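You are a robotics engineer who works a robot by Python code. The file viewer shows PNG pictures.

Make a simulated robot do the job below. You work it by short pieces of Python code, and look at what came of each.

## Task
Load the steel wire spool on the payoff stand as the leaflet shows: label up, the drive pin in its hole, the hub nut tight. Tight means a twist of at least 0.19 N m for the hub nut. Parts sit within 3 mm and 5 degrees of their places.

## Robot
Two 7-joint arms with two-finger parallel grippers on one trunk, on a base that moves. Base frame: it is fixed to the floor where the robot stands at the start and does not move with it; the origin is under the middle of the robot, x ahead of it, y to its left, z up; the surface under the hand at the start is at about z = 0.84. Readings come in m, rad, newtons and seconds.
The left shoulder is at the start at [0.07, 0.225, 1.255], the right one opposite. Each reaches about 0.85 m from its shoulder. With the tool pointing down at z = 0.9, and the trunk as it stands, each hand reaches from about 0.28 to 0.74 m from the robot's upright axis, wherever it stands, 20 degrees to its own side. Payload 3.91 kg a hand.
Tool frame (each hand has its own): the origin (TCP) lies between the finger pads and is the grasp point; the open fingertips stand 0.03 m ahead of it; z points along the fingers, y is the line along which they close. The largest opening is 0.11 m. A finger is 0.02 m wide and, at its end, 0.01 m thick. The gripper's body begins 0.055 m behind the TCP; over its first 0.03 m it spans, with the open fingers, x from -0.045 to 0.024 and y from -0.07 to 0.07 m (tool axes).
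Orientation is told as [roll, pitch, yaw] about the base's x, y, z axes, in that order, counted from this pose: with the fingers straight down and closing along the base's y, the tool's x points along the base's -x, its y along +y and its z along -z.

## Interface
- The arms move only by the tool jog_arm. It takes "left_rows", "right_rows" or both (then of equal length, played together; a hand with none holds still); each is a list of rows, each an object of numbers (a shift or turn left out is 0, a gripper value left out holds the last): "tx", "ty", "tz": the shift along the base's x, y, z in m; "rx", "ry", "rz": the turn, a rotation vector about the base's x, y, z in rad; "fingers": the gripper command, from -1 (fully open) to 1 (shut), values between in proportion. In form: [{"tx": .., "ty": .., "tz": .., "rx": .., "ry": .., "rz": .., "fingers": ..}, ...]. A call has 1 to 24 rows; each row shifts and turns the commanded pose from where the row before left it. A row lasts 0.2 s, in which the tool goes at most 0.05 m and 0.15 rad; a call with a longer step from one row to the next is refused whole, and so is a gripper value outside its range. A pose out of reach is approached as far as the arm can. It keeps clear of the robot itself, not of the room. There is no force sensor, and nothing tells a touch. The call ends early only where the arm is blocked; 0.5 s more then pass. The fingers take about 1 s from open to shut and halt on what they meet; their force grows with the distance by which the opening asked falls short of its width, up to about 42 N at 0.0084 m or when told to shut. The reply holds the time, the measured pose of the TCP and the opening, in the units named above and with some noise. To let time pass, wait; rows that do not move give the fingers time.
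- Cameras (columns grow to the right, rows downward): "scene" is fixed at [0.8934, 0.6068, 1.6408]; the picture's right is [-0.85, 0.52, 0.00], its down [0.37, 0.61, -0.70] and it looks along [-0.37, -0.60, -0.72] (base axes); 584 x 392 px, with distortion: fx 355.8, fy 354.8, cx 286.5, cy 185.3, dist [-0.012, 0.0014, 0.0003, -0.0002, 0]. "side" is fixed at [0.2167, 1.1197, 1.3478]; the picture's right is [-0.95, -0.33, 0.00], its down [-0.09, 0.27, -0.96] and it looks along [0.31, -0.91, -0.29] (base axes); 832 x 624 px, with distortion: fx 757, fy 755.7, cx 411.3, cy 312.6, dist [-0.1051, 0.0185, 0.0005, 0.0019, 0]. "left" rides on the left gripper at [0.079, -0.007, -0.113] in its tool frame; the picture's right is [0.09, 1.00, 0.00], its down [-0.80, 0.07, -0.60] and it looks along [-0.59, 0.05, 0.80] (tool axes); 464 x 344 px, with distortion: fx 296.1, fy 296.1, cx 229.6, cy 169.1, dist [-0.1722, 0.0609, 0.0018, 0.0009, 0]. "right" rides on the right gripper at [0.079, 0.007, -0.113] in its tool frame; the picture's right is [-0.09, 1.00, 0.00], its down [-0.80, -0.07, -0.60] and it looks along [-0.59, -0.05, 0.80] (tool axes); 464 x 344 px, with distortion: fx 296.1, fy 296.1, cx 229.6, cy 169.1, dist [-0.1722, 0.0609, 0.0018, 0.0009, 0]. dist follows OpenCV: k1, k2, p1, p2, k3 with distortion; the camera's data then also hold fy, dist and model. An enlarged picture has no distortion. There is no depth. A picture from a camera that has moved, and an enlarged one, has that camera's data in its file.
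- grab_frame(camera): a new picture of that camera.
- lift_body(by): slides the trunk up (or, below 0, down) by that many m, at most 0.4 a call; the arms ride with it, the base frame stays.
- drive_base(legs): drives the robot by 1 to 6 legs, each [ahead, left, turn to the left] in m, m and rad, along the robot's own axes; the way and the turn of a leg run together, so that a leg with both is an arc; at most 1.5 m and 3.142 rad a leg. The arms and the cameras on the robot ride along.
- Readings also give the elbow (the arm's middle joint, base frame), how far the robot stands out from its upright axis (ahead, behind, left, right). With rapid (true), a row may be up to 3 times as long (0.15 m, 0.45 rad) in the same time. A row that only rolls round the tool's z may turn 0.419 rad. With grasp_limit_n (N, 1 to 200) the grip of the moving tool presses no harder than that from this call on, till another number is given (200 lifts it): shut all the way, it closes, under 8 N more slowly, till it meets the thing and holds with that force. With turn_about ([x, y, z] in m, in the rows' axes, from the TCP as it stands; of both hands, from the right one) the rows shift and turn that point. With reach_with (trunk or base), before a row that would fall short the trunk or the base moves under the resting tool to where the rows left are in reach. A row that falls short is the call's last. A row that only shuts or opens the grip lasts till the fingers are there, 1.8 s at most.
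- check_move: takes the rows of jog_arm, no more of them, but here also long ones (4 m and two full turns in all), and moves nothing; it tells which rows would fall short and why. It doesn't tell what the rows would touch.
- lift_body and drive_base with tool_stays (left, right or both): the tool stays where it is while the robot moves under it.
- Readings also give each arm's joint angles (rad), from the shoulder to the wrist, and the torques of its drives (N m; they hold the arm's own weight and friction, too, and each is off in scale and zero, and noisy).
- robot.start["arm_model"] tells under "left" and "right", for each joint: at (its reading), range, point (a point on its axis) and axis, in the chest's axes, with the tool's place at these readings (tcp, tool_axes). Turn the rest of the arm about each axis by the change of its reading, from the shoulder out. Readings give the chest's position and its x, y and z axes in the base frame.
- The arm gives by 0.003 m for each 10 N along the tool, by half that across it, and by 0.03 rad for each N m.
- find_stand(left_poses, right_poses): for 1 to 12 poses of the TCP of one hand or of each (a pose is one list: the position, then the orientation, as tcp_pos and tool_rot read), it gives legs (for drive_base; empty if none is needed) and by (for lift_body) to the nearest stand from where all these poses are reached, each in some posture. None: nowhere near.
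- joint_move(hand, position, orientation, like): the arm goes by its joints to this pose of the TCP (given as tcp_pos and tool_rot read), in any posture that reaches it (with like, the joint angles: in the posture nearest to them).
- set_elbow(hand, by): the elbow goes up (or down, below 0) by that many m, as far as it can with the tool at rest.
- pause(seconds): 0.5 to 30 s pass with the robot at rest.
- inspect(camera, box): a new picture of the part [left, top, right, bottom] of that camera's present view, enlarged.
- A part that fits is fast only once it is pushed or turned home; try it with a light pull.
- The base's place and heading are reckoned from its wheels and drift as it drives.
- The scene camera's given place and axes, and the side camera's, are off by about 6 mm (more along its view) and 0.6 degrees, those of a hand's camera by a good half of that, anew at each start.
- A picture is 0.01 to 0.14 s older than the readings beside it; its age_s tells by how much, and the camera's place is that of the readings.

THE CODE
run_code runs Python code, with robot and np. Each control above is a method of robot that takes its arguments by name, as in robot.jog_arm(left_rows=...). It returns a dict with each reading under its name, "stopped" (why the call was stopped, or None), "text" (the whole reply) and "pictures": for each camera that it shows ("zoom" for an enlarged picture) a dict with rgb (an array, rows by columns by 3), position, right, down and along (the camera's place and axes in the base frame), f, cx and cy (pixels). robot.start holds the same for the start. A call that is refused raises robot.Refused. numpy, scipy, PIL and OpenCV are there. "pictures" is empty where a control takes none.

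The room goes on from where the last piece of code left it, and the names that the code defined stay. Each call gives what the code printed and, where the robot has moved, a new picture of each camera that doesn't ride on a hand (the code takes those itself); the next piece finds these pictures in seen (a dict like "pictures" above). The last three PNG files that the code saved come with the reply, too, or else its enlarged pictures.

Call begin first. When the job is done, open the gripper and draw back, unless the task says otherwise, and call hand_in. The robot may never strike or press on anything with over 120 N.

Request:
begin()

```text
The code runs in /workdir/runs/start0.
t: 0.0
left_tcp_pos: [0.4762, 0.1566, 1.2285]
left_tool_rot: [0.001, 0.001, 0.0]
left_width: 0.1101
left_joint angles: [2.534, 0.45, -2.157, 1.644, -1.463, 0.826, 2.548]
left_joint torques: [13.62, -0.94, 6.1, -5.35, 0.01, 0.0, -0.04]
left_elbow: [0.236, 0.3445, 1.4764]
right_tcp_pos: [0.433, -0.1833, 1.1635]
right_tool_rot: [0.0, 0.002, 0.001]
right_width: 0.11
right_joint angles: [-0.499, 2.546, 0.812, 1.991, -1.192, 0.738, 2.773]
right_joint torques: [11.57, 2.46, 5.32, -6.76, -0.01, 0.05, -0.01]
right_elbow: [0.2024, -0.3804, 1.4724]
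trunk travel left (down, up): [-0.75, 0.19]
robot x, y, heading: [0.0027, -0.0009, 0.0]
stands out: [0.529, 0.265, 0.418, 0.459]
chest position: [0.0048, 0.0, 1.2548]
chest axes: [[1.0, 0.0, -0.0038], [0.0, 1.0, 0.0002], [0.0038, -0.0002, 1.0]]
at 0 s; pictures: scene, side
```

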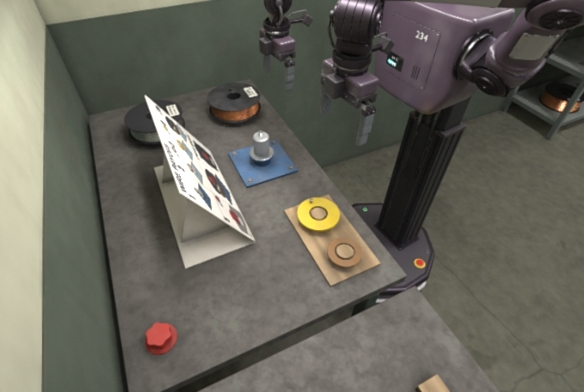

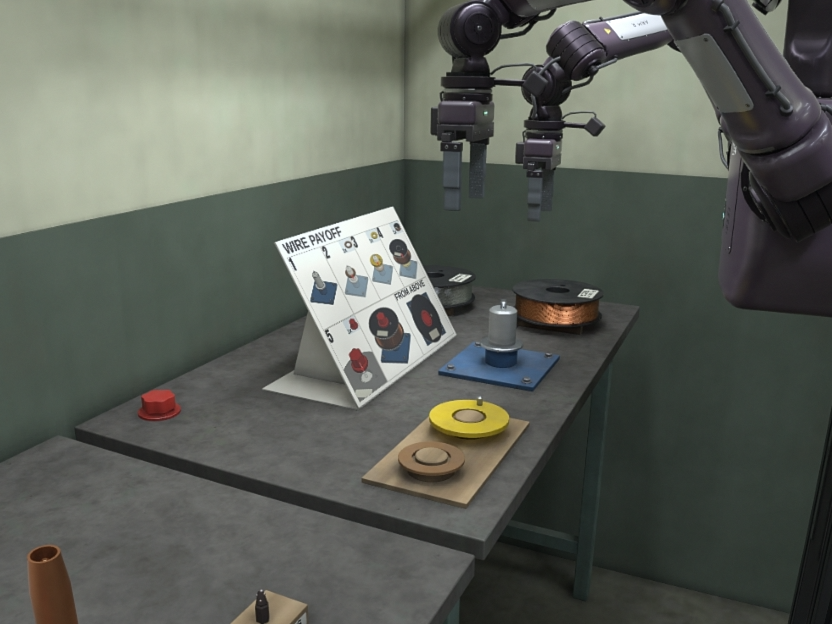

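```python
from PIL import Image
import numpy as np
def save(p,name): Image.fromarray(np.asarray(p['rgb']).astype(np.uint8)).save(name)
r=robot.inspect(camera='side',box=[260,195,470,415]); save(r['pictures']['zoom'],'a.png')
print(r['pictures']['zoom']['rgb'].shape, {k:v for k,v in r['pictures']['zoom'].items() if k!='rgb'})
r=robot.grab_frame(camera='left'); save(r['pictures']['left'],'b.png'); print({k:v for k,v in r['pictures']['left'].items() if k!='rgb'})
r=robot.grab_frame(camera='right'); save(r['pictures']['right'],'c.png')
print(robot.start.keys()); print(robot.start['arm_model'])
```

```text
(627, 832, 3) {'position': array([0.2167, 1.1197, 1.3478]), 'right': array([-0.9452, -0.3265,  0.    ]), 'down': array([-0.0933,  0.27  , -0.9583]), 'along': array([ 0.3129, -0.9058, -0.2856]), 'f': 2139.0, 'cx': 548.3, 'cy': 335.3, 'age_s': 0.114}
{'position': array([0.3991, 0.1494, 1.3413]), 'right': array([-8.670e-02,  9.962e-01,  4.000e-04]), 'down': array([0.8019, 0.0696, 0.5934]), 'along': array([ 0.5912,  0.0518, -0.8049]), 'f': 296.1, 'cx': 229.6, 'cy': 169.1, 'fy': 296.1, 'dist': array([-0.1722,  0.0609,  0.0018,  0.0009,  0.    ]), 'model': 'radial', 'age_s': 0.041}
dict_keys(['stopped', 'text', 't', 'left_tcp_pos', 'left_tool_rot', 'left_width', 'left_joint angles', 'left_joint torques', 'left_elbow', 'right_tcp_pos', 'right_tool_rot', 'right_width', 'right_joint angles', 'right_joint torques', 'right_elbow', 'trunk travel left (down, up)', 'robot x, y, heading', 'stands out', 'chest position', 'chest axes', 'pictures', 'arm_model'])
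{'left': {'at': [2.53474, 0.45082, -2.15723, 1.6448, -1.46189, 0.82484, 2.54888], 'range': [[-1.15192, 2.96706], [-0.40143, 2.56563], [-2.56563, 2.56563], [0.03491, 2.51327], [-1.46608, 1.46608], [-2.00713, 2.00713], [-3.00197, 3.00197]], 'point': [[0.0652, 0.1553, 0.0004], [0.0652, 0.2253, 0.0004], [0.1112, 0.2645, 0.0671], [0.2316, 0.341, 0.2225], [0.4201, 0.1264, 0.2174], [0.4661, 0.1571, 0.1668], [0.4665, 0.1571, 0.1118]], 'axis': [[0.0, -1.0, 0.0002], [-0.8236, 0.0001, 0.5672], [-0.5105, -0.4359, -0.7412], [0.5493, 0.4979, -0.6711], [-0.558, -0.3793, -0.7381], [-0.5586, 0.8294, -0.0038], [-0.0067, 0.0001, 1.0]], 'slides': [False, False, False, False, False, False, False], 'tcp': [0.4674, 0.1571, -0.0232], 'tool_axes': [[-1.0, 0.0, -0.0067], [0.0, 1.0, -0.0001], [0.0067, -0.0001, -1.0]]}, 'right': {'at': [-0.49864, 2.54731, 0.81088, 1.9909, -1.19223, 0.73862, 2.77333], 'range': [[-1.15192, 2.96706], [-0.40143, 2.56563], [-2.56563, 2.56563], [0.03491, 2.51327], [-1.46608, 1.46608], [-2.00713, 2.00713], [-3.00197, 3.00197]], 'point': [[0.0652, -0.1547, 0.0005], [0.0652, -0.2247, 0.0005], [0.1007, -0.2751, 0.0661], [0.1993, -0.3807, 0.2199], [0.3752, -0.1646, 0.1564], [0.4226, -0.1829, 0.1013], [0.423, -0.1829, 0.0463]], 'axis': [[0.0, -1.0, 0.0002], [-0.88, 0.0001, 0.475], [0.3935, -0.5598, 0.7292], [-0.4547, 0.5708, 0.6836], [0.6852, -0.2662, 0.678], [0.3606, 0.9327, 0.0018], [0.0067, -0.0007, -1.0]], 'slides': [False, False, False, False, False, False, False], 'tcp': [0.4239, -0.183, -0.0887], 'tool_axes': [[-1.0, 0.0007, -0.0067], [0.0007, 1.0, -0.0007], [0.0067, -0.0007, -1.0]]}}
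at 0 s; pictures: a.png, b.png, c.png
```

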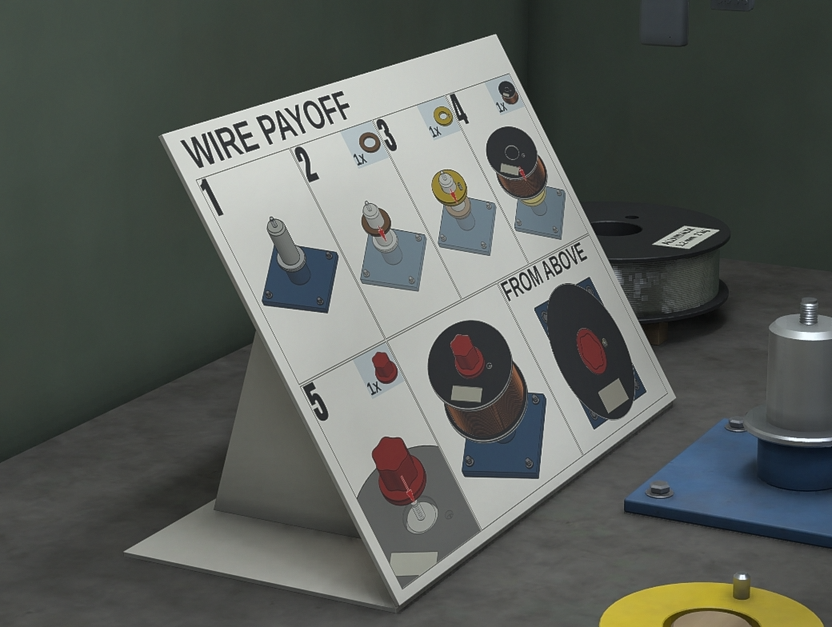

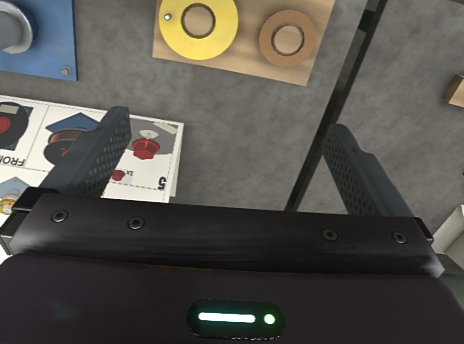

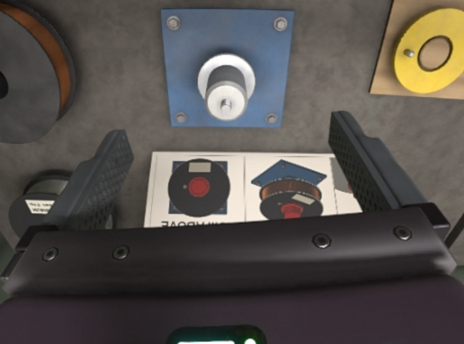

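```python
def zoom(cam,box,name):
    r=robot.inspect(camera=cam,box=box); p=r['pictures']['zoom']; save(p,name); return p
z1=zoom('side',[280,215,425,325],'a.png')
z2=zoom('side',[315,285,460,400],'b.png')
z3=zoom('side',[420,255,620,395],'c.png')
```

```text
at 0 s; pictures: a.png, b.png, c.png
```

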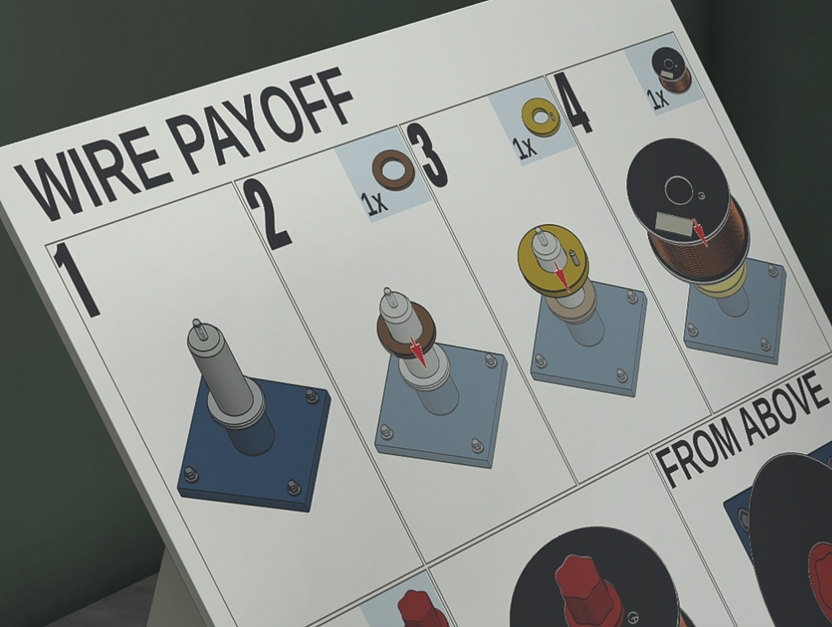

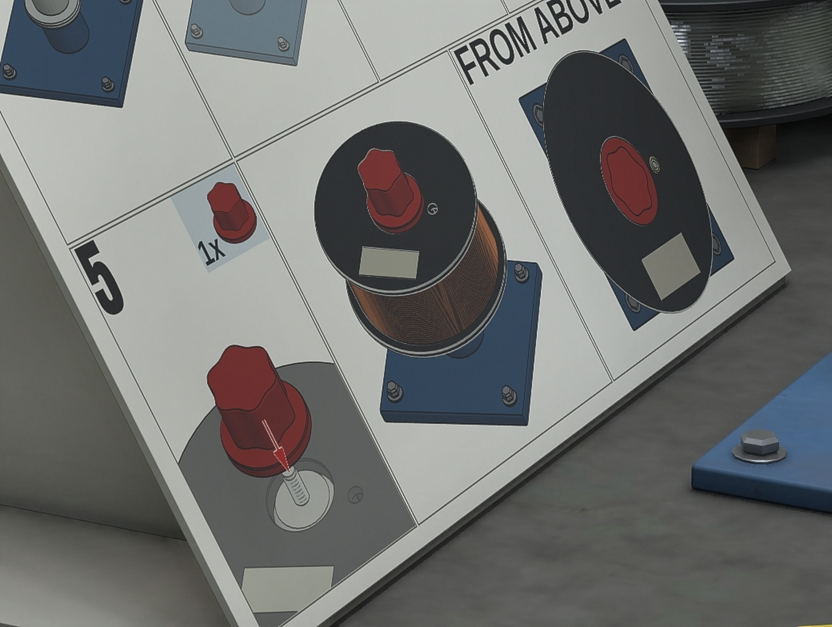

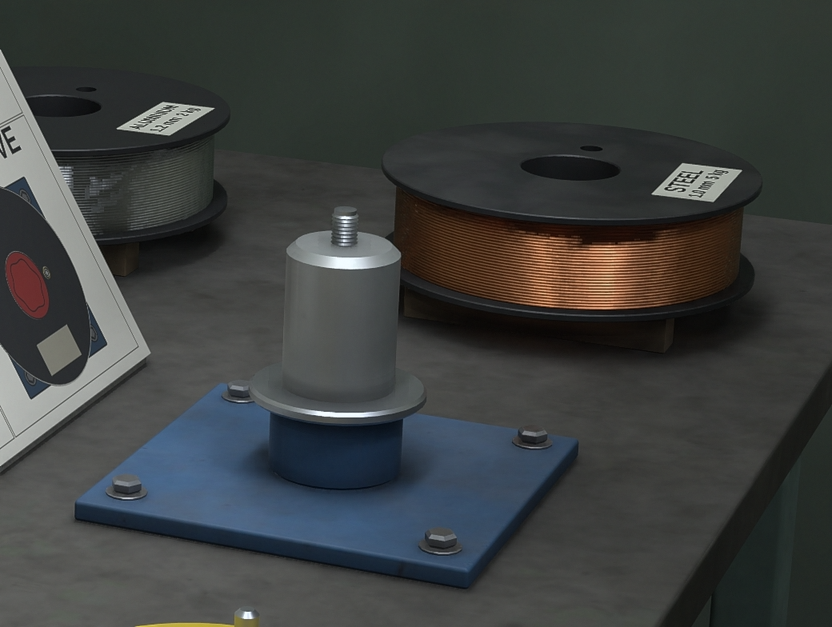

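```python
z1=zoom('side',[500,260,620,350],'a.png')
z2=zoom('side',[360,380,535,510],'b.png')
z3=zoom('side',[110,365,210,440],'c.png')
```

```text
at 0 s; pictures: a.png, b.png, c.png
```

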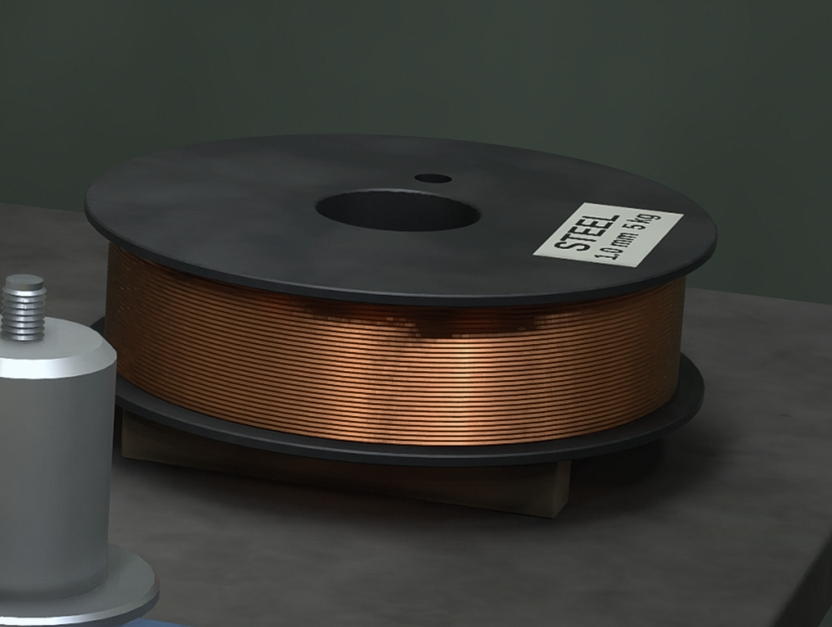

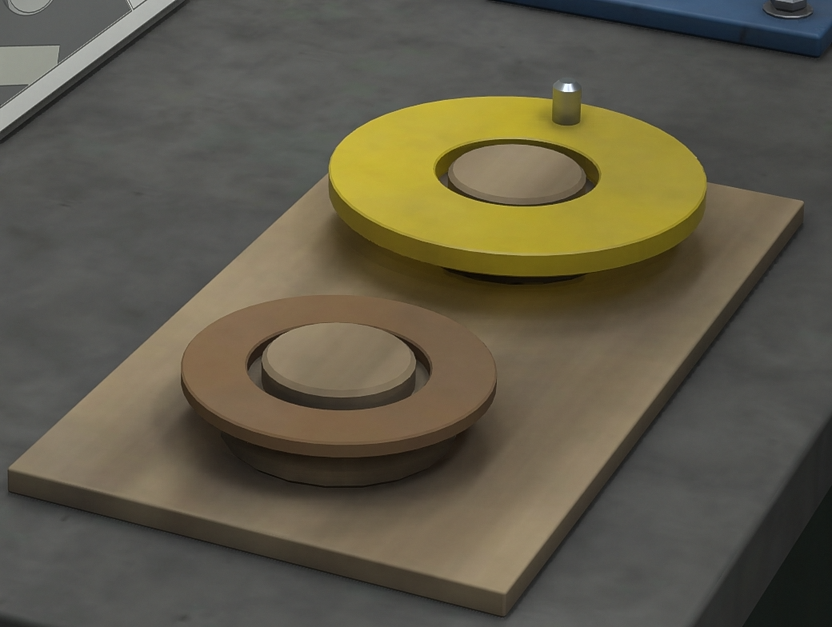

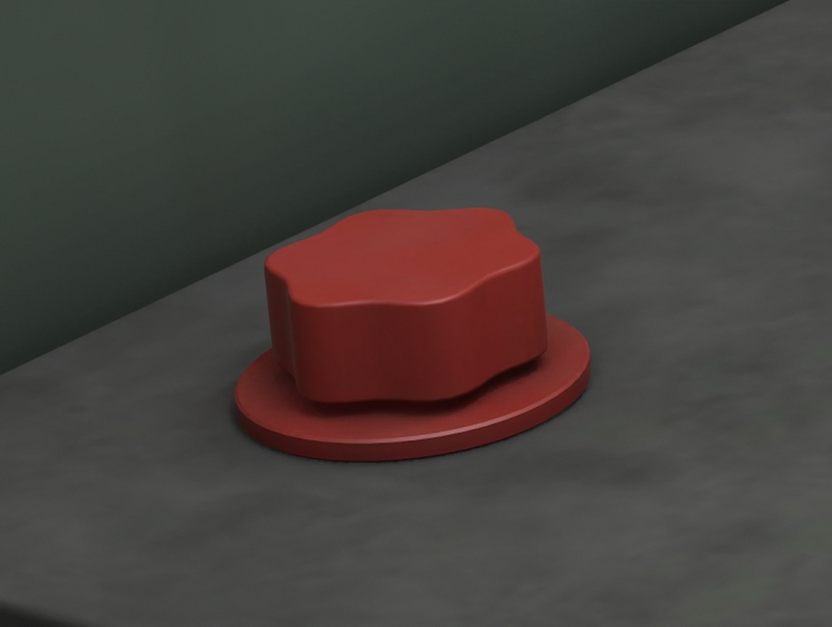

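```python
s1=zoom('scene',[185,70,315,195],'a.png')
s2=zoom('scene',[275,185,395,295],'b.png')
s3=zoom('scene',[115,305,210,370],'c.png')
```

```text
at 0 s; pictures: a.png, b.png, c.png
```

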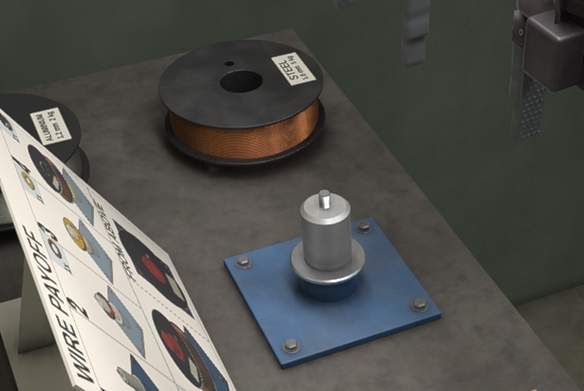

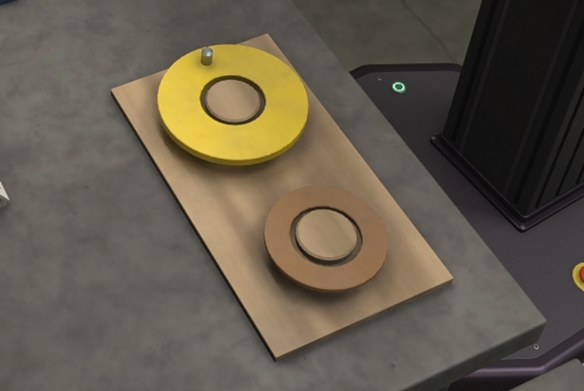

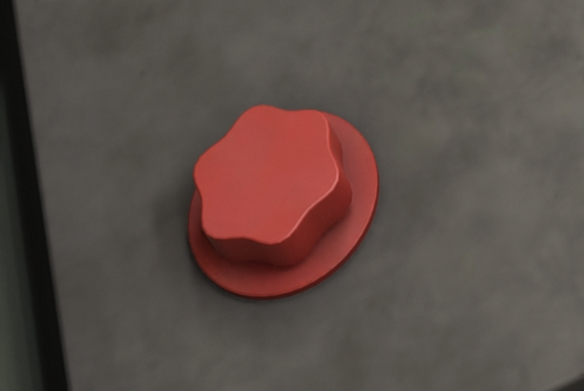

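```python
import cv2
from scipy.spatial.transform import Rotation as Rot
from scipy.optimize import least_squares
np.set_printoptions(precision=4,suppress=True)
def ray(p,uv):
    u,v=uv
    f=p['f']; fy=p.get('fy',f)
    if p.get('dist') is not None:
        K=np.array([[f,0,p['cx']],[0,fy,p['cy']],[0,0,1.]])
        x,y=cv2.undistortPointsIter(np.array([[[u,v]]],float),K,np.array(p['dist'],float),None,None,(3,50,1e-9))[0,0]
    else: x,y=(u-p['cx'])/f,(v-p['cy'])/fy
    d=np.array(p['right'])*x+np.array(p['down'])*y+np.array(p['along'])
    return np.array(p['position']),d/np.linalg.norm(d)
def proj(p,X):
    X=np.atleast_2d(X)-np.array(p['position'])
    c=np.c_[X@p['right'],X@p['down'],X@p['along']]
    x,y=c[:,0]/c[:,2],c[:,1]/c[:,2]
    if p.get('dist') is not None:
        k1,k2,p1,p2,k3=p['dist']; r2=x*x+y*y; s=1+k1*r2+k2*r2**2+k3*r2**3
        x,y=x*s+2*p1*x*y+p2*(r2+2*x*x), y*s+p1*(r2+2*y*y)+2*p2*x*y
    return np.c_[x*p['f']+p['cx'],y*p.get('fy',p['f'])+p['cy']]
def onz(p,uv,z):
    o,d=ray(p,uv); return o+d*(z-o[2])/d[2]
def tri(*obs):
    A=np.zeros((3,3));b=np.zeros(3);rs=[]
    for p,uv in obs:
        o,d=ray(p,uv);M=np.eye(3)-np.outer(d,d);A+=M;b+=M@o;rs.append((o,M))
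    X=np.linalg.solve(A,b)
    return X,[round(float(np.linalg.norm(M@(X-o))),4) for o,M in rs]
zs=zoom('side',[420,255,620,395],'t.png')
print('stud top',tri((zs,(345,210)),(s1,(324,193))))
print('spool bore',tri((z1,(398,209)),(s1,(241,81))))
print('spool hole',tri((z1,(433,178)),(s1,(229,63))))
print('pin top',tri((z2,(567,83)),(s2,(207,50))))
print('yellow peg',tri((z2,(517,170)),(s2,(233,100))))
print('brown peg',tri((z2,(339,355)),(s2,(326,233))))
print('nut top',tri((z3,(402,257)),(s3,(266,174))))
print('board corner',tri((z2,(507,595)),(s2,(453,280))), tri((z2,(9,471)),(s2,(277,357))))
print('plate corner',tri((zs,(470,572)),(s1,(441,314))), tri((zs,(76,505)),(s1,(281,363))))
hr=zoom('right',[150,0,310,135],'a.png')
hl=zoom('left',[140,0,340,100],'b.png')
hr2=zoom('right',[140,140,370,235],'c.png')
```

```text
stud top (array([ 0.4945, -0.1945,  0.972 ]), [0.0033, 0.0033])
spool bore (array([ 0.4398, -0.5108,  0.9166]), [0.0038, 0.0038])
spool hole (array([ 0.4348, -0.5557,  0.9166]), [0.0035, 0.0035])
pin top (array([0.4728, 0.0597, 0.8855]), [0.0028, 0.0028])
yellow peg (array([0.4779, 0.105 , 0.8727]), [0.0033, 0.0033])
brown peg (array([0.4933, 0.243 , 0.8726]), [0.0028, 0.0028])
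nut top (array([0.9673, 0.2037, 0.8759]), [0.0026, 0.0026])
board corner (array([0.4257, 0.3106, 0.8464]), [0.0035, 0.0035]) (array([0.5734, 0.2948, 0.8489]), [0.0023, 0.0023])
plate corner (array([ 0.4159, -0.0964,  0.8476]), [0.0039, 0.0039]) (array([ 0.5934, -0.1173,  0.849 ]), [0.0022, 0.0022])
at 0 s; pictures: a.png, b.png, c.png
```

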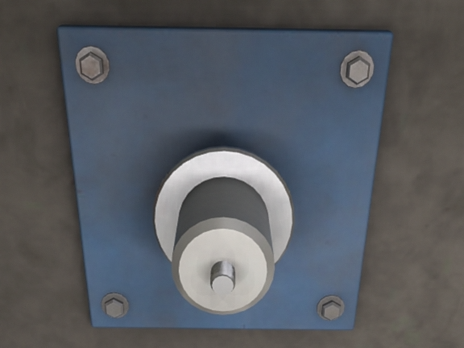

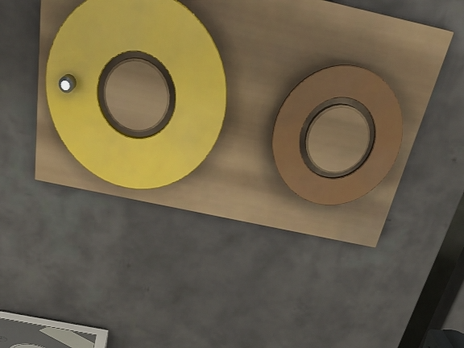

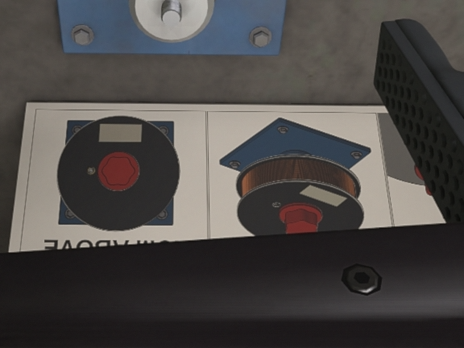

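```python
def circ(p,pts,z):
    P=np.array([onz(p,u,z)[:2] for u in pts])
    A=np.c_[2*P,np.ones(len(P))]; s=np.linalg.lstsq(A,(P**2).sum(1),rcond=None)[0]
    r=np.sqrt(s[2]+s[0]**2+s[1]**2)
    return s[:2],2*r,np.abs(np.linalg.norm(P-s[:2],axis=1)-r).max()
print('yellow',circ(z2,[(329,176),(706,177),(517,96),(517,254)],0.8727))
print('yellow in',circ(z2,[(434,171),(602,172),(517,138),(517,206)],0.8727))
print('brown',circ(z2,[(181,365),(497,366),(339,294),(339,444)],0.868))
print('brown in',circ(z2,[(246,363),(432,364),(339,322),(339,409)],0.868))
print('yellow hl',circ(hl,[(47,95),(226,90),(135,188),(190,167),(76,160)],0.8727))
print('brown hl',circ(hl,[(273,145),(402,123),(346,65),(329,204)],0.868))
print('spool top',circ(z1,[(85,203),(717,235),(350,134),(450,296),(200,270)],0.9166))
print('spool bore',circ(z1,[(315,207),(482,213),(398,188),(398,231)],0.9166))
print('spool hole',circ(z1,[(414,178),(452,179),(433,173),(433,183)],0.9166))
print('nut flange',circ(s3,[(188,230),(379,175),(260,298),(340,262),(345,118)],0.848))
print('nut top',circ(s3,[(194,170),(260,105),(322,112),(338,176),(275,243),(207,235)],0.876))
def height(p,uv,xy):
    o,d=ray(p,uv); t=((np.array(xy)-o[:2])@d[:2])/(d[:2]@d[:2]); return o+t*d
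c=np.array([0.4945,-0.1945])
o=np.array(zs['position'])[:2]; u=(o-c)/np.linalg.norm(o-c)
for n,uv in dict(studtop=(345,210),studbase=(345,243),collar=(338,391)).items(): print(n,height(zs,uv,c))
for n,(uv,r) in dict(chamf_top=((344,260),0.021),chamf_bot=((343,270),0.025),spin_bot=((338,404),0.025),collar_top=((338,410),0.037),collar_bot=((338,425),0.039),post_bot=((336,489),0.03)).items(): print(n,height(zs,uv,c+u*r))
for n,(a,b) in dict(stud=((332,225),(358,225)),spin=((286,265),(401,265)),spin_top=((297,245),(392,245)),collar=((249,393),(427,395)),post=((269,455),(402,455))).items(): print(n,np.linalg.norm(height(zs,a,c)-height(zs,b,c)))
# discs
c=np.array([0.4779,0.105]);u=(o-c)/np.linalg.norm(o-c)
print('yellow front',height(z2,(517,254),c+u*0.06),height(z2,(517,275),c+u*0.06))
c=np.array([0.4933,0.243]);u=(o-c)/np.linalg.norm(o-c)
print('brown front',height(z2,(339,444),c+u*0.044),height(z2,(339,458),c+u*0.044))
c=np.array([0.4728,0.0597])
print('pin',height(z2,(567,83),c),height(z2,(567,119),c),np.linalg.norm(height(z2,(553,100),c)-height(z2,(581,100),c)))
c=np.array([0.4398,-0.5108]);u=(o-c)/np.linalg.norm(o-c)
for v in (295,305,452,466): print('spool front',height(z1,(400,v),c+u*0.1))
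print('wire',np.linalg.norm(height(z1,(108,260),c)-height(z1,(685,290),c)))
print('batten',onz(z1,(556,518),0.84),onz(z1,(121,457),0.84),onz(z1,(568,503),0.84))
```

```text
yellow (array([0.4769, 0.0997]), np.float64(0.12084443872442363), np.float64(0.0002609993813962666))
yellow in (array([0.4764, 0.0998]), np.float64(0.05298406811642735), np.float64(0.00033725019555112465))
brown (array([0.4931, 0.2363]), np.float64(0.09115674264706924), np.float64(0.00025531035588104156))
brown in (array([0.4933, 0.2355]), np.float64(0.05336867534013393), np.float64(2.805096970343729e-05))
yellow hl (array([0.4739, 0.1083]), np.float64(0.11811965975003512), np.float64(0.0016111189552549463))
brown hl (array([0.4897, 0.2475]), np.float64(0.0887805384799566), np.float64(0.0001286414014189316))
spool top (array([ 0.4394, -0.5208]), np.float64(0.20302683507983382), np.float64(0.0016308649170937162))
spool bore (array([ 0.4391, -0.523 ]), np.float64(0.05422386287343064), np.float64(0.0005057789068780641))
spool hole (array([ 0.4343, -0.5673]), np.float64(0.01297831839831416), np.float64(0.0002613390615427008))
nut flange (array([0.969, 0.204]), np.float64(0.06839707786325187), np.float64(0.00029770501251302067))
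nut top (array([0.9688, 0.2055]), np.float64(0.05252454510091029), np.float64(0.0003438420702882687))
studtop [ 0.4924 -0.1949  0.9746]
studbase [ 0.4919 -0.1951  0.9594]
collar [ 0.4926 -0.1949  0.89  ]
chamf_top [ 0.4877 -0.1745  0.9577]
chamf_bot [ 0.4872 -0.1705  0.9544]
spin_bot [ 0.4872 -0.1705  0.8924]
collar_top [ 0.4847 -0.1588  0.8938]
collar_bot [ 0.484  -0.1568  0.8875]
post_bot [ 0.4857 -0.1657  0.8542]
stud 0.011445653545675758
spin 0.05080478031925555
spin_top 0.041891673737721236
collar 0.07959631968590751
post 0.059860304664962255
yellow front [0.4601 0.1624 0.8747] [0.46   0.1624 0.8678]
brown front [0.4779 0.2843 0.8705] [0.4778 0.2843 0.8662]
pin [0.4709 0.0592 0.8877] [0.4706 0.0592 0.8749] 0.009169319190760559
spool front [ 0.4221 -0.4123  0.9189]
spool front [ 0.4219 -0.4123  0.9158]
spool front [ 0.4194 -0.4126  0.8691]
spool front [ 0.4192 -0.4127  0.8647]
wire 0.1825537791184823
batten [ 0.3754 -0.453   0.84  ] [ 0.5163 -0.471   0.84  ] [ 0.3737 -0.4696  0.84  ]
at 0 s; pictures: none, as the robot has not moved
```

```python
sc=robot.grab_frame(camera='scene')['pictures']['scene']; sd=robot.grab_frame(camera='side')['pictures']['side']
print({k:v for k,v in sc.items() if k!='rgb'})
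for n,uv in dict(fl=(405,277),fr=(250,80),br=(89,115),bl=(132,395)).items(): print('table',n,onz(sc,uv,0.84))
for n,uv in dict(fl=(483,543),fr=(639,306),bl=(75,428),t2=(472,556)).items(): print('table side',n,onz(sd,uv,0.84))
print('leaflet top L',tri((sc,(178,193)),(sd,(275,241))))
print('leaflet top R',tri((sc,(145,95)),(sd,(393,207))))
print('leaflet bot L',tri((sc,(254,240)),(sd,(360,405))))
print('leaflet bot R',onz(sd,(456,336),0.845))
print('leaflet foot L',tri((sc,(186,267)),(sd,(263,388))))
print('alu',onz(sc,(153,117),0.917))
g1=zoom('side',[400,50,560,220],'a.png')
g2=zoom('scene',[300,30,410,150],'b.png')
g3=zoom('side',[480,90,620,230],'c.png')
```

```text
{'position': array([0.8934, 0.6068, 1.6408]), 'right': array([-0.8516,  0.5241,  0.    ]), 'down': array([ 0.3749,  0.6092, -0.6988]), 'along': array([-0.3663, -0.5952, -0.7153]), 'f': 355.8, 'cx': 286.5, 'cy': 185.3, 'fy': 354.8, 'dist': array([-0.012 ,  0.0014,  0.0003, -0.0002,  0.    ]), 'model': 'radial', 'age_s': 0.119}
table fl [0.3989 0.3722 0.84  ]
table fr [ 0.2777 -0.7027  0.84  ]
table br [ 0.9401 -0.7947  0.84  ]
table bl [1.0551 0.2795 0.84  ]
table side fl [0.3863 0.373  0.84  ]
table side fr [ 0.2665 -0.7259  0.84  ]
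table side bl [1.067  0.2866 0.84  ]
table side t2 [0.3918 0.4023 0.84  ]
leaflet top L (array([0.8186, 0.0617, 1.109 ]), [0.0045, 0.0045])
leaflet top R (array([ 0.7688, -0.3541,  1.1065]), [0.0036, 0.0036])
leaflet bot L (array([0.6688, 0.076 , 0.8502]), [0.0038, 0.0038])
leaflet bot R [ 0.6221 -0.3423  0.845 ]
leaflet foot L (array([0.8565, 0.0601, 0.8494]), [0.0024, 0.0024])
alu [ 0.7457 -0.5276  0.917 ]
at 0 s; pictures: a.png, b.png, c.png
```

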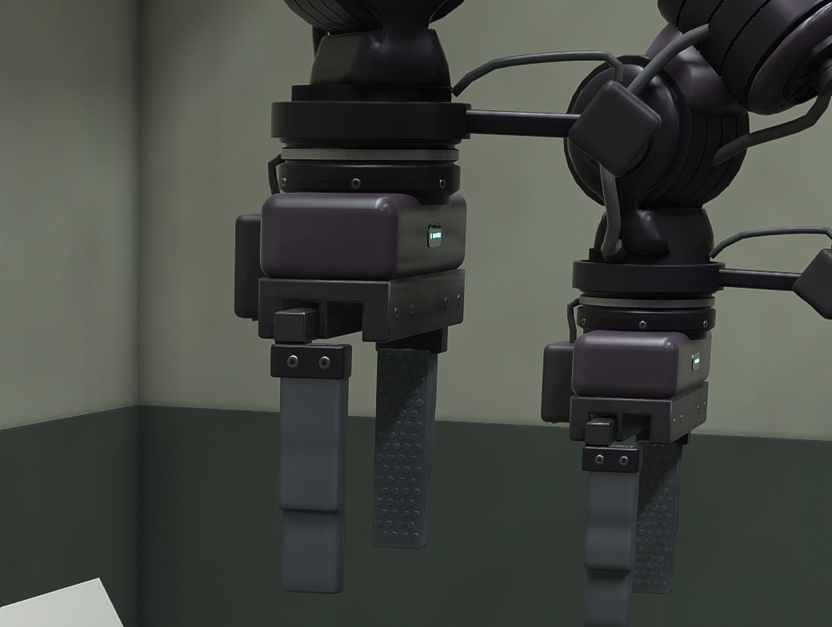

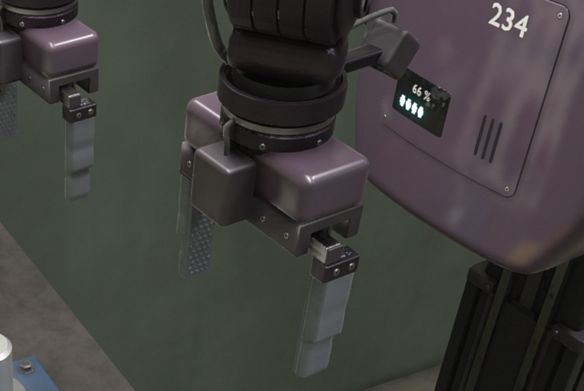

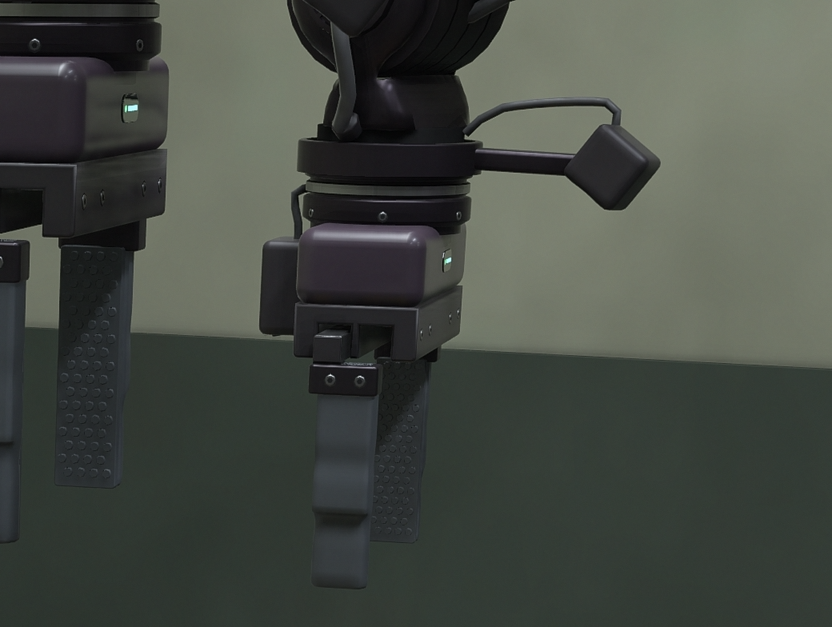

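```python
R0=np.diag([-1.,1,-1])
def rpy2R(r): return Rot.from_euler('xyz',r).as_matrix()@R0
def R2rpy(R): return Rot.from_matrix(R@R0).as_euler('xyz')
AM=robot.start['arm_model']
def fk(h,q):
    m=AM[h]; R=np.eye(3); t=np.zeros(3); pts=[];axs=[]
    for i in range(7):
        p=np.array(m['point'][i]); a=np.array(m['axis'][i]); a=a/np.linalg.norm(a)
        pts.append(R@p+t); axs.append(R@a)
        Ri=Rot.from_rotvec(a*(q[i]-m['at'][i])).as_matrix()
        t=R@(p-Ri@p)+t; R=R@Ri
    return R@np.array(m['tcp'])+t, R@np.array(m['tool_axes']).T, np.array(pts), np.array(axs)
r=robot.grab_frame(camera='left'); print(r.keys()); print(r['text'])
for uv in [(335,173),(400,143),(470,110)]:
    p=onz(sc,uv,0); print('wall',p, p[0]*0.111+p[1]*0.994)
for uv in [(520,552),(600,570),(790,610)]:
    p=onz(sd,uv,0); print('wall',p, p[0]*0.111+p[1]*0.994)
# gripper features in tool frame (left hand), on the tool plane x=+0.024
def onplane(p,uv,P,n):
    o,d=ray(p,uv); return o+d*((P-o)@n)/(d@n)
L=r['pictures']['left']; T=np.array(robot.start['left_tcp_pos']); RL=rpy2R(robot.start['left_tool_rot'])
for n,uv,x in [('railL',(41,195),0.024),('railR',(413,219),0.024),('tipL',(128,107),0.01),('tipLo',(110,107),0.01),('tipR',(329,124),0.01),('tipRo',(345,126),0.01)]:
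    print(n,RL.T@(onplane(L,uv,T+RL[:,0]*x,RL[:,0])-T))
for h in ('left','right'):
    P=np.array(AM[h]['point']); print(np.linalg.norm(np.diff(P,axis=0),axis=1))
```

```text
dict_keys(['stopped', 'text', 'taken', 'pictures'])
taken
wall [-0.2829 -0.6869  0.    ] -0.7141583572032281
wall [-0.8808 -0.693   0.    ] -0.78655924322069
wall [-1.6771 -0.7075  0.    ] -0.8894526671358729
wall [ 0.5484 -0.8508  0.    ] -0.7848182255485039
wall [ 0.3064 -0.833   0.    ] -0.7940017918010294
wall [-0.2148 -0.7979  0.    ] -0.8169517605503195
railL [ 0.024  -0.0529 -0.0579]
railR [ 0.024   0.0497 -0.058 ]
tipL [ 0.01   -0.0544  0.0268]
tipLo [ 0.01   -0.0638  0.0256]
tipR [0.01   0.0517 0.0253]
tipRo [0.01   0.0607 0.0248]
[0.07   0.09   0.2109 0.2857 0.075  0.055 ]
[0.07   0.09   0.211  0.2858 0.075  0.055 ]
at 0 s; pictures: none, as the robot has not moved
```

```python
print('corner',tri((sc,(46,25)),(sd,(405,159))))
ST=dict(robot.start)
CMD={h:[np.array(ST[h+'_tcp_pos'],float),rpy2R(ST[h+'_tool_rot'])] for h in ('left','right')}
def upd(r):
    global ST
    if 'left_tcp_pos' in r: ST=r
    if r.get('stopped'): print('STOPPED:',r['stopped'])
    return r
def pose(h,s=None):
    s=s or ST
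    return np.array(s[h+'_tcp_pos'],float),rpy2R(s[h+'_tool_rot'])
def sync(h=None):
    for k in ([h] if h else ['left','right']): CMD[k]=list(pose(k))
def show(h=None):
    for k in ([h] if h else ['left','right']):
        p,R=pose(k)
        print(k,'p',p,'rpy',np.array(ST[k+'_tool_rot']),'w',ST[k+'_width'],'err mm',np.round((p-CMD[k][0])*1000,1),'rot',np.round(Rot.from_matrix(R@CMD[k][1].T).as_rotvec(),3))
        print('   q',np.array(ST[k+'_joint angles']),'tq',np.array(ST[k+'_joint torques']),'el',ST[k+'_elbow'])
def nsteps(p0,Ra,p1,Rb,dp,dr):
    return max(1,int(np.ceil(max(np.linalg.norm(p1-p0)/dp,np.linalg.norm(Rot.from_matrix(Rb@Ra.T).as_rotvec())/dr)-1e-9)))
def mkrows(p0,Ra,p1,Rb,n,fingers=None):
    d=(p1-p0)/n; w=Rot.from_matrix(Rb@Ra.T).as_rotvec()/n
    row=dict(tx=float(d[0]),ty=float(d[1]),tz=float(d[2]),rx=float(w[0]),ry=float(w[1]),rz=float(w[2]))
    if fingers is not None: row['fingers']=float(fingers)
    return [dict(row) for _ in range(n)]
def move(left=None,right=None,dp=0.03,dr=0.12,fl=None,fr=None,**kw):
    tg={}
    for h,t in (('left',left),('right',right)):
        if t is not None:
            tg[h]=(CMD[h][0] if t[0] is None else np.array(t[0],float), CMD[h][1] if t[1] is None else t[1])
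    n=max(nsteps(*CMD[h],*tg[h],dp,dr) for h in tg)
    rows={h:mkrows(*CMD[h],*tg[h],n,{'left':fl,'right':fr}[h]) for h in tg}
    for i in range(0,n,24):
        r=upd(robot.jog_arm(**{h+'_rows':rows[h][i:i+24] for h in tg},**kw))
        if r.get('stopped'):
            print(r['text']); 
            for h in tg: sync(h)
            return False
    for h in tg: CMD[h]=[tg[h][0].copy(),tg[h][1].copy()]
    return True
def check(h,p,R,frm=None):
    p0,Ra=frm or CMD[h]
    r=robot.check_move(**{h+'_rows':mkrows(p0,Ra,np.array(p,float),R,8)}); return r['text']
def wait(s=0.5): return upd(robot.pause(seconds=s))
def wf(w): return float(np.clip(1-2*w/0.11,-1,1))
ok=move(left=([0.50,0.17,1.10],rpy2R([0,0,0])))
print(ST['text']); print(ST['pictures'].keys()); show()
p=robot.grab_frame(camera='left')['pictures']['left']; save(p,'a.png')
```

```text
corner (array([ 0.9436, -0.9197,  1.1523]), [0.0052, 0.0052])
t: 2.1
left_tcp_pos: [0.4996, 0.1695, 1.1]
left_tool_rot: [0.001, 0.001, 0.0]
left_width: 0.1101
left_joint angles: [2.309, 0.518, -2.236, 1.74, -1.218, 0.572, 2.681]
left_joint torques: [15.84, -1.29, 7.37, -3.75, -0.12, 0.04, 0.04]
left_elbow: [0.2742, 0.3604, 1.4266]
right_tcp_pos: [0.4335, -0.1833, 1.1636]
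right_tool_rot: [0.0, 0.002, 0.001]
right_width: 0.11
right_joint angles: [-0.499, 2.546, 0.81, 1.991, -1.192, 0.738, 2.773]
right_joint torques: [11.77, 2.22, 5.5, -6.32, -0.1, 0.07, 0.01]
right_elbow: [0.2024, -0.3804, 1.4724]
left joints allow a turn about the tool's z of: [5.76, -0.349]
trunk travel left (down, up): [-0.75, 0.19]
robot x, y, heading: [0.0027, -0.0009, 0.0]
stands out: [0.551, 0.265, 0.439, 0.459]
chest position: [0.0052, 0.0002, 1.2553]
chest axes: [[1.0, 0.0, -0.0042], [0.0, 1.0, 0.0], [0.0042, 0.0, 1.0]]
dict_keys([])
left p [0.4996 0.1695 1.1   ] rpy [0.001 0.001 0.   ] w 0.1101 err mm [-0.4 -0.5  0. ] rot [ 0.001  0.001 -0.   ]
   q [ 2.309  0.518 -2.236  1.74  -1.218  0.572  2.681] tq [15.84 -1.29  7.37 -3.75 -0.12  0.04  0.04] el [0.2742, 0.3604, 1.4266]
right p [ 0.4335 -0.1833  1.1636] rpy [0.    0.002 0.001] w 0.11 err mm [0.5 0.  0.1] rot [0. 0. 0.]
   q [-0.499  2.546  0.81   1.991 -1.192  0.738  2.773] tq [11.77  2.22  5.5  -6.32 -0.1   0.07  0.01] el [0.2024, -0.3804, 1.4724]
at 2 s; pictures: scene, side, a.png
```

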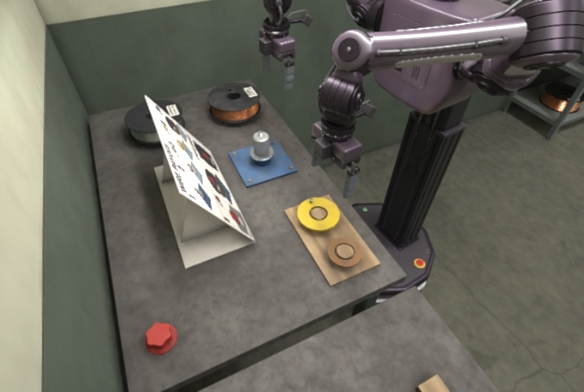

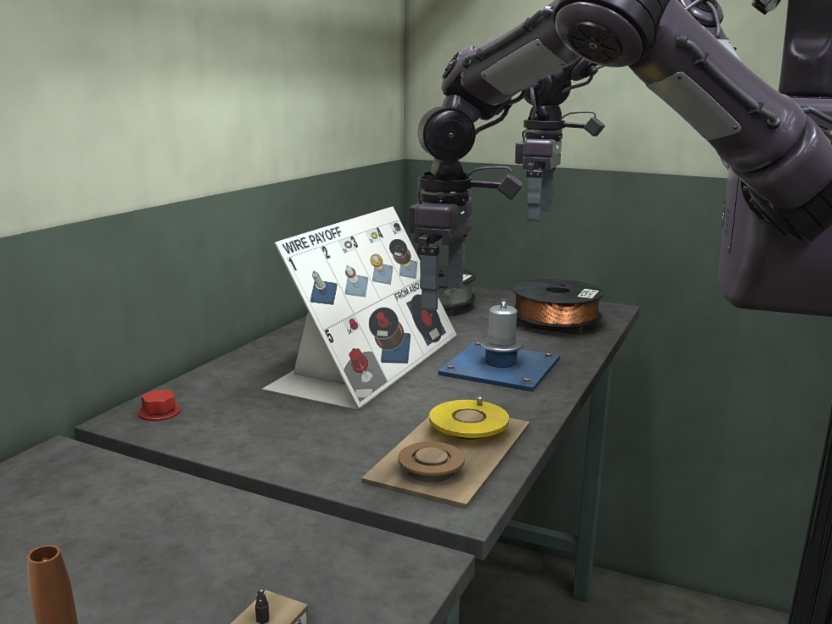

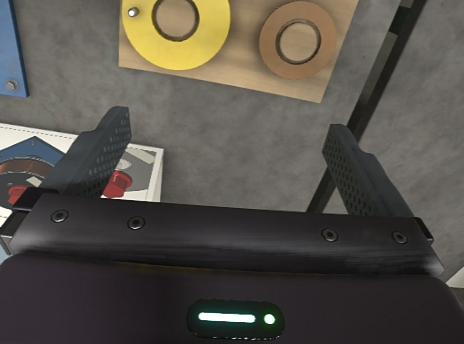

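```python
TA=np.radians(-6.4); U=np.array([np.cos(TA),np.sin(TA),0]); V=np.array([-np.sin(TA),np.cos(TA),0]); Z=np.array([0,0,1.])
CAM={'left':dict(t=np.array([0.079,-0.007,-0.113])),'right':dict(t=np.array([0.079,0.007,-0.113]))}
def camrel(p,h):
    T,R=pose(h); C=np.c_[p['right'],p['down'],p['along']]
    return R.T@(np.array(p['position'])-T), R.T@C
for h in ('left','right'):
    p=robot.grab_frame(camera=h)['pictures'][h]
    t,C=camrel(p,h); CAM[h]=dict(t=t,C=C); print(h,t,C)
def boxfor(p,X,rad,W=464,H=344):
    c=proj(p,X)[0]; d=np.linalg.norm(np.array(X)-p['position']); s=rad/d*p['f']
    b=[c[0]-s*W/H,c[1]-s,c[0]+s*W/H,c[1]+s]
    return [int(max(0,b[0])),int(max(0,b[1])),int(min(W,b[2])),int(min(H,b[3]))]
def snap(h,targets=()):
    p=robot.grab_frame(camera=h)['pictures'][h]; p['h']=h; out=[p]
    H,W=p['rgb'].shape[:2]
    for X,rad in targets:
        b=boxfor(p,X,rad,W,H)
        if b[2]-b[0]>10 and b[3]-b[1]>10:
            z=robot.inspect(camera=h,box=b)['pictures']['zoom']; z['h']=h; out.append(z)
    if h in ('left','right'):
        for q in out: q['T'],q['R']=pose(h)
    return out
def viewpose(h,X,R,d,uv=(230,80)):
    dirc=np.array([(uv[0]-229.6)/296.1,(uv[1]-169.1)/296.1,1]); dirc/=np.linalg.norm(dirc)
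    cam=np.array(X)-R@CAM[h]['C']@dirc*d
    return cam-R@CAM[h]['t']
def montage(ims,name,cols=3):
    ims=[np.asarray(i['rgb'] if isinstance(i,dict) else i).astype(np.uint8) for i in ims]
    H=max(i.shape[0] for i in ims); W=max(i.shape[1] for i in ims); rows=(len(ims)+cols-1)//cols
    M=np.zeros((rows*H,cols*W,3),np.uint8)
    for k,i in enumerate(ims): M[k//cols*H:k//cols*H+i.shape[0],k%cols*W:k%cols*W+i.shape[1]]=i
    Image.fromarray(M).save(name)
YEL=np.array([0.475,0.107,0.873]); WAS=np.array([0.490,0.246,0.869]); MID=(YEL+WAS)/2
plan=[]
for rpy,d in [((0,0.25,0),0.30),((0,0,0),0.27),((0,0.1,-0.8),0.30),((0,0,-1.57),0.33),((0,-0.2,-2.4),0.30),((0,-0.35,-3.1),0.28),((0,0,-3.1),0.3)]:
    R=Rot.from_euler('xy',rpy[:2]).as_matrix()@rpy2R([0,0,rpy[2]]); P=viewpose('left',MID,R,d,(230,90)); plan.append((P,R))
    print(P,R2rpy(R))
for P,R in plan[:3]: print(check('left',P,R))
```

```text
left [ 0.0764 -0.0062 -0.1136] [[ 0.088  -0.8014 -0.5917]
 [ 0.9961  0.0707  0.0523]
 [-0.0001 -0.5939  0.8045]]
right [ 0.0802  0.0059 -0.1112] [[-0.0891 -0.8012 -0.5917]
 [ 0.996  -0.0721 -0.0523]
 [-0.0009 -0.594   0.8045]]
[0.4915 0.1726 1.0395] [0.   0.25 0.  ]
[0.4604 0.1736 1.0086] [0. 0. 0.]
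[0.4734 0.1975 1.0383] [-0.0719  0.0696 -0.8025]
[0.4776 0.2204 1.0644] [ 0.    0.   -1.57]
[0.4709 0.2017 1.0375] [ 0.1361  0.147  -2.39  ]
[0.4561 0.1808 1.0178] [ 0.0152  0.3497 -3.0973]
[0.5153 0.1818 1.0365] [ 0.   0.  -3.1]
every row is in reach
every row is in reach
every row is in reach
at 2 s; pictures: scene, side
```

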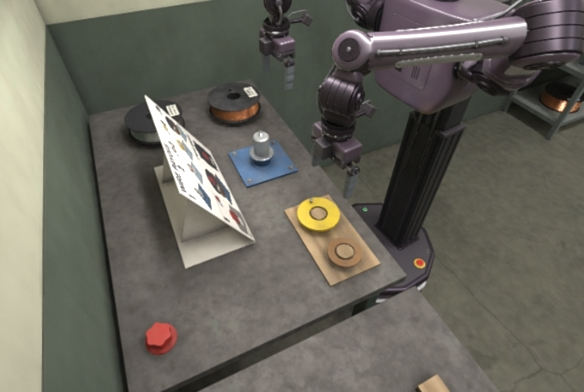

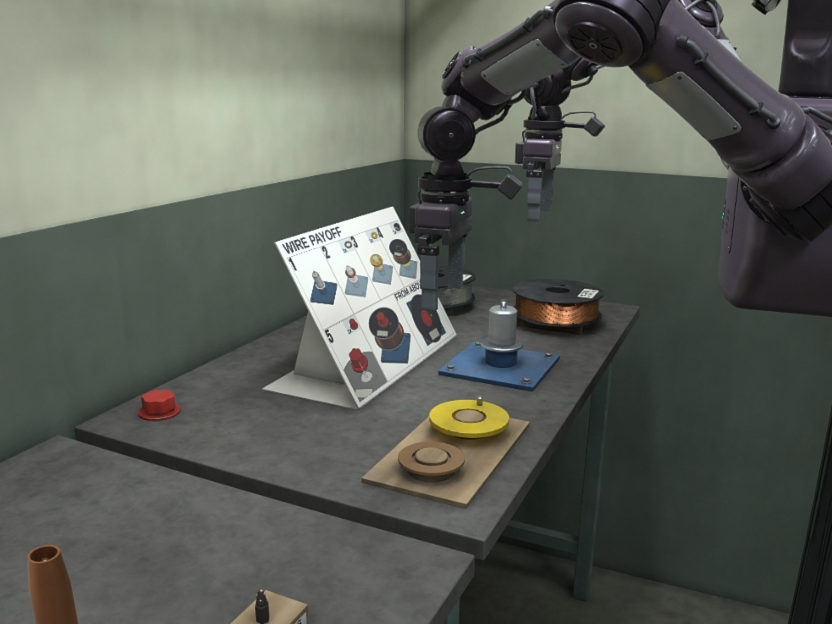

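```python
VL=[]
for P,R in plan:
    t=check('left',P,R)
    if 'every row' not in t: print('skip',t); continue
    if not move(left=(P,R)): break
    wait(0.5)
    VL.append(snap('left',[(YEL,0.075),(WAS,0.06)]))
    print(camrel(VL[-1][0],'left')[0], ST['left_joint angles'], ST['chest position'])
montage([v[0] for v in VL],'a.png',4); montage([v[1] for v in VL],'b.png',4); montage([v[2] for v in VL],'c.png',4)
```

```text
[ 0.0787 -0.0094 -0.1134] [2.126, 0.405, -2.295, 1.55, -1.251, 0.726, 2.562] [0.0054, -0.0005, 1.2545]
[ 0.077  -0.0079 -0.1111] [2.1, 0.641, -2.185, 1.909, -1.169, 0.302, 2.772] [0.0052, 0.0007, 1.2551]
[ 0.0782 -0.0059 -0.1134] [2.206, 0.599, -2.286, 1.798, -1.19, 0.515, 1.857] [0.0054, 0.0007, 1.2556]
[ 0.0774 -0.0068 -0.1106] [2.299, 0.696, -2.293, 1.871, -1.21, 0.449, 1.058] [0.0052, 0.0008, 1.2553]
[ 0.0799 -0.006  -0.1135] [2.217, 0.785, -2.218, 2.044, -1.148, 0.138, 0.36] [0.0054, 0.0005, 1.2561]
[ 0.0806 -0.0054 -0.1123] [2.135, 0.808, -2.166, 2.189, -1.129, -0.12, -0.218] [0.0051, 0.0002, 1.2557]
[ 0.0798 -0.0061 -0.1128] [2.075, 0.578, -2.136, 1.672, -1.26, 0.387, -0.492] [0.0033, -0.0005, 1.2545]
at 16 s; pictures: scene, side, a.png, b.png, c.png
```

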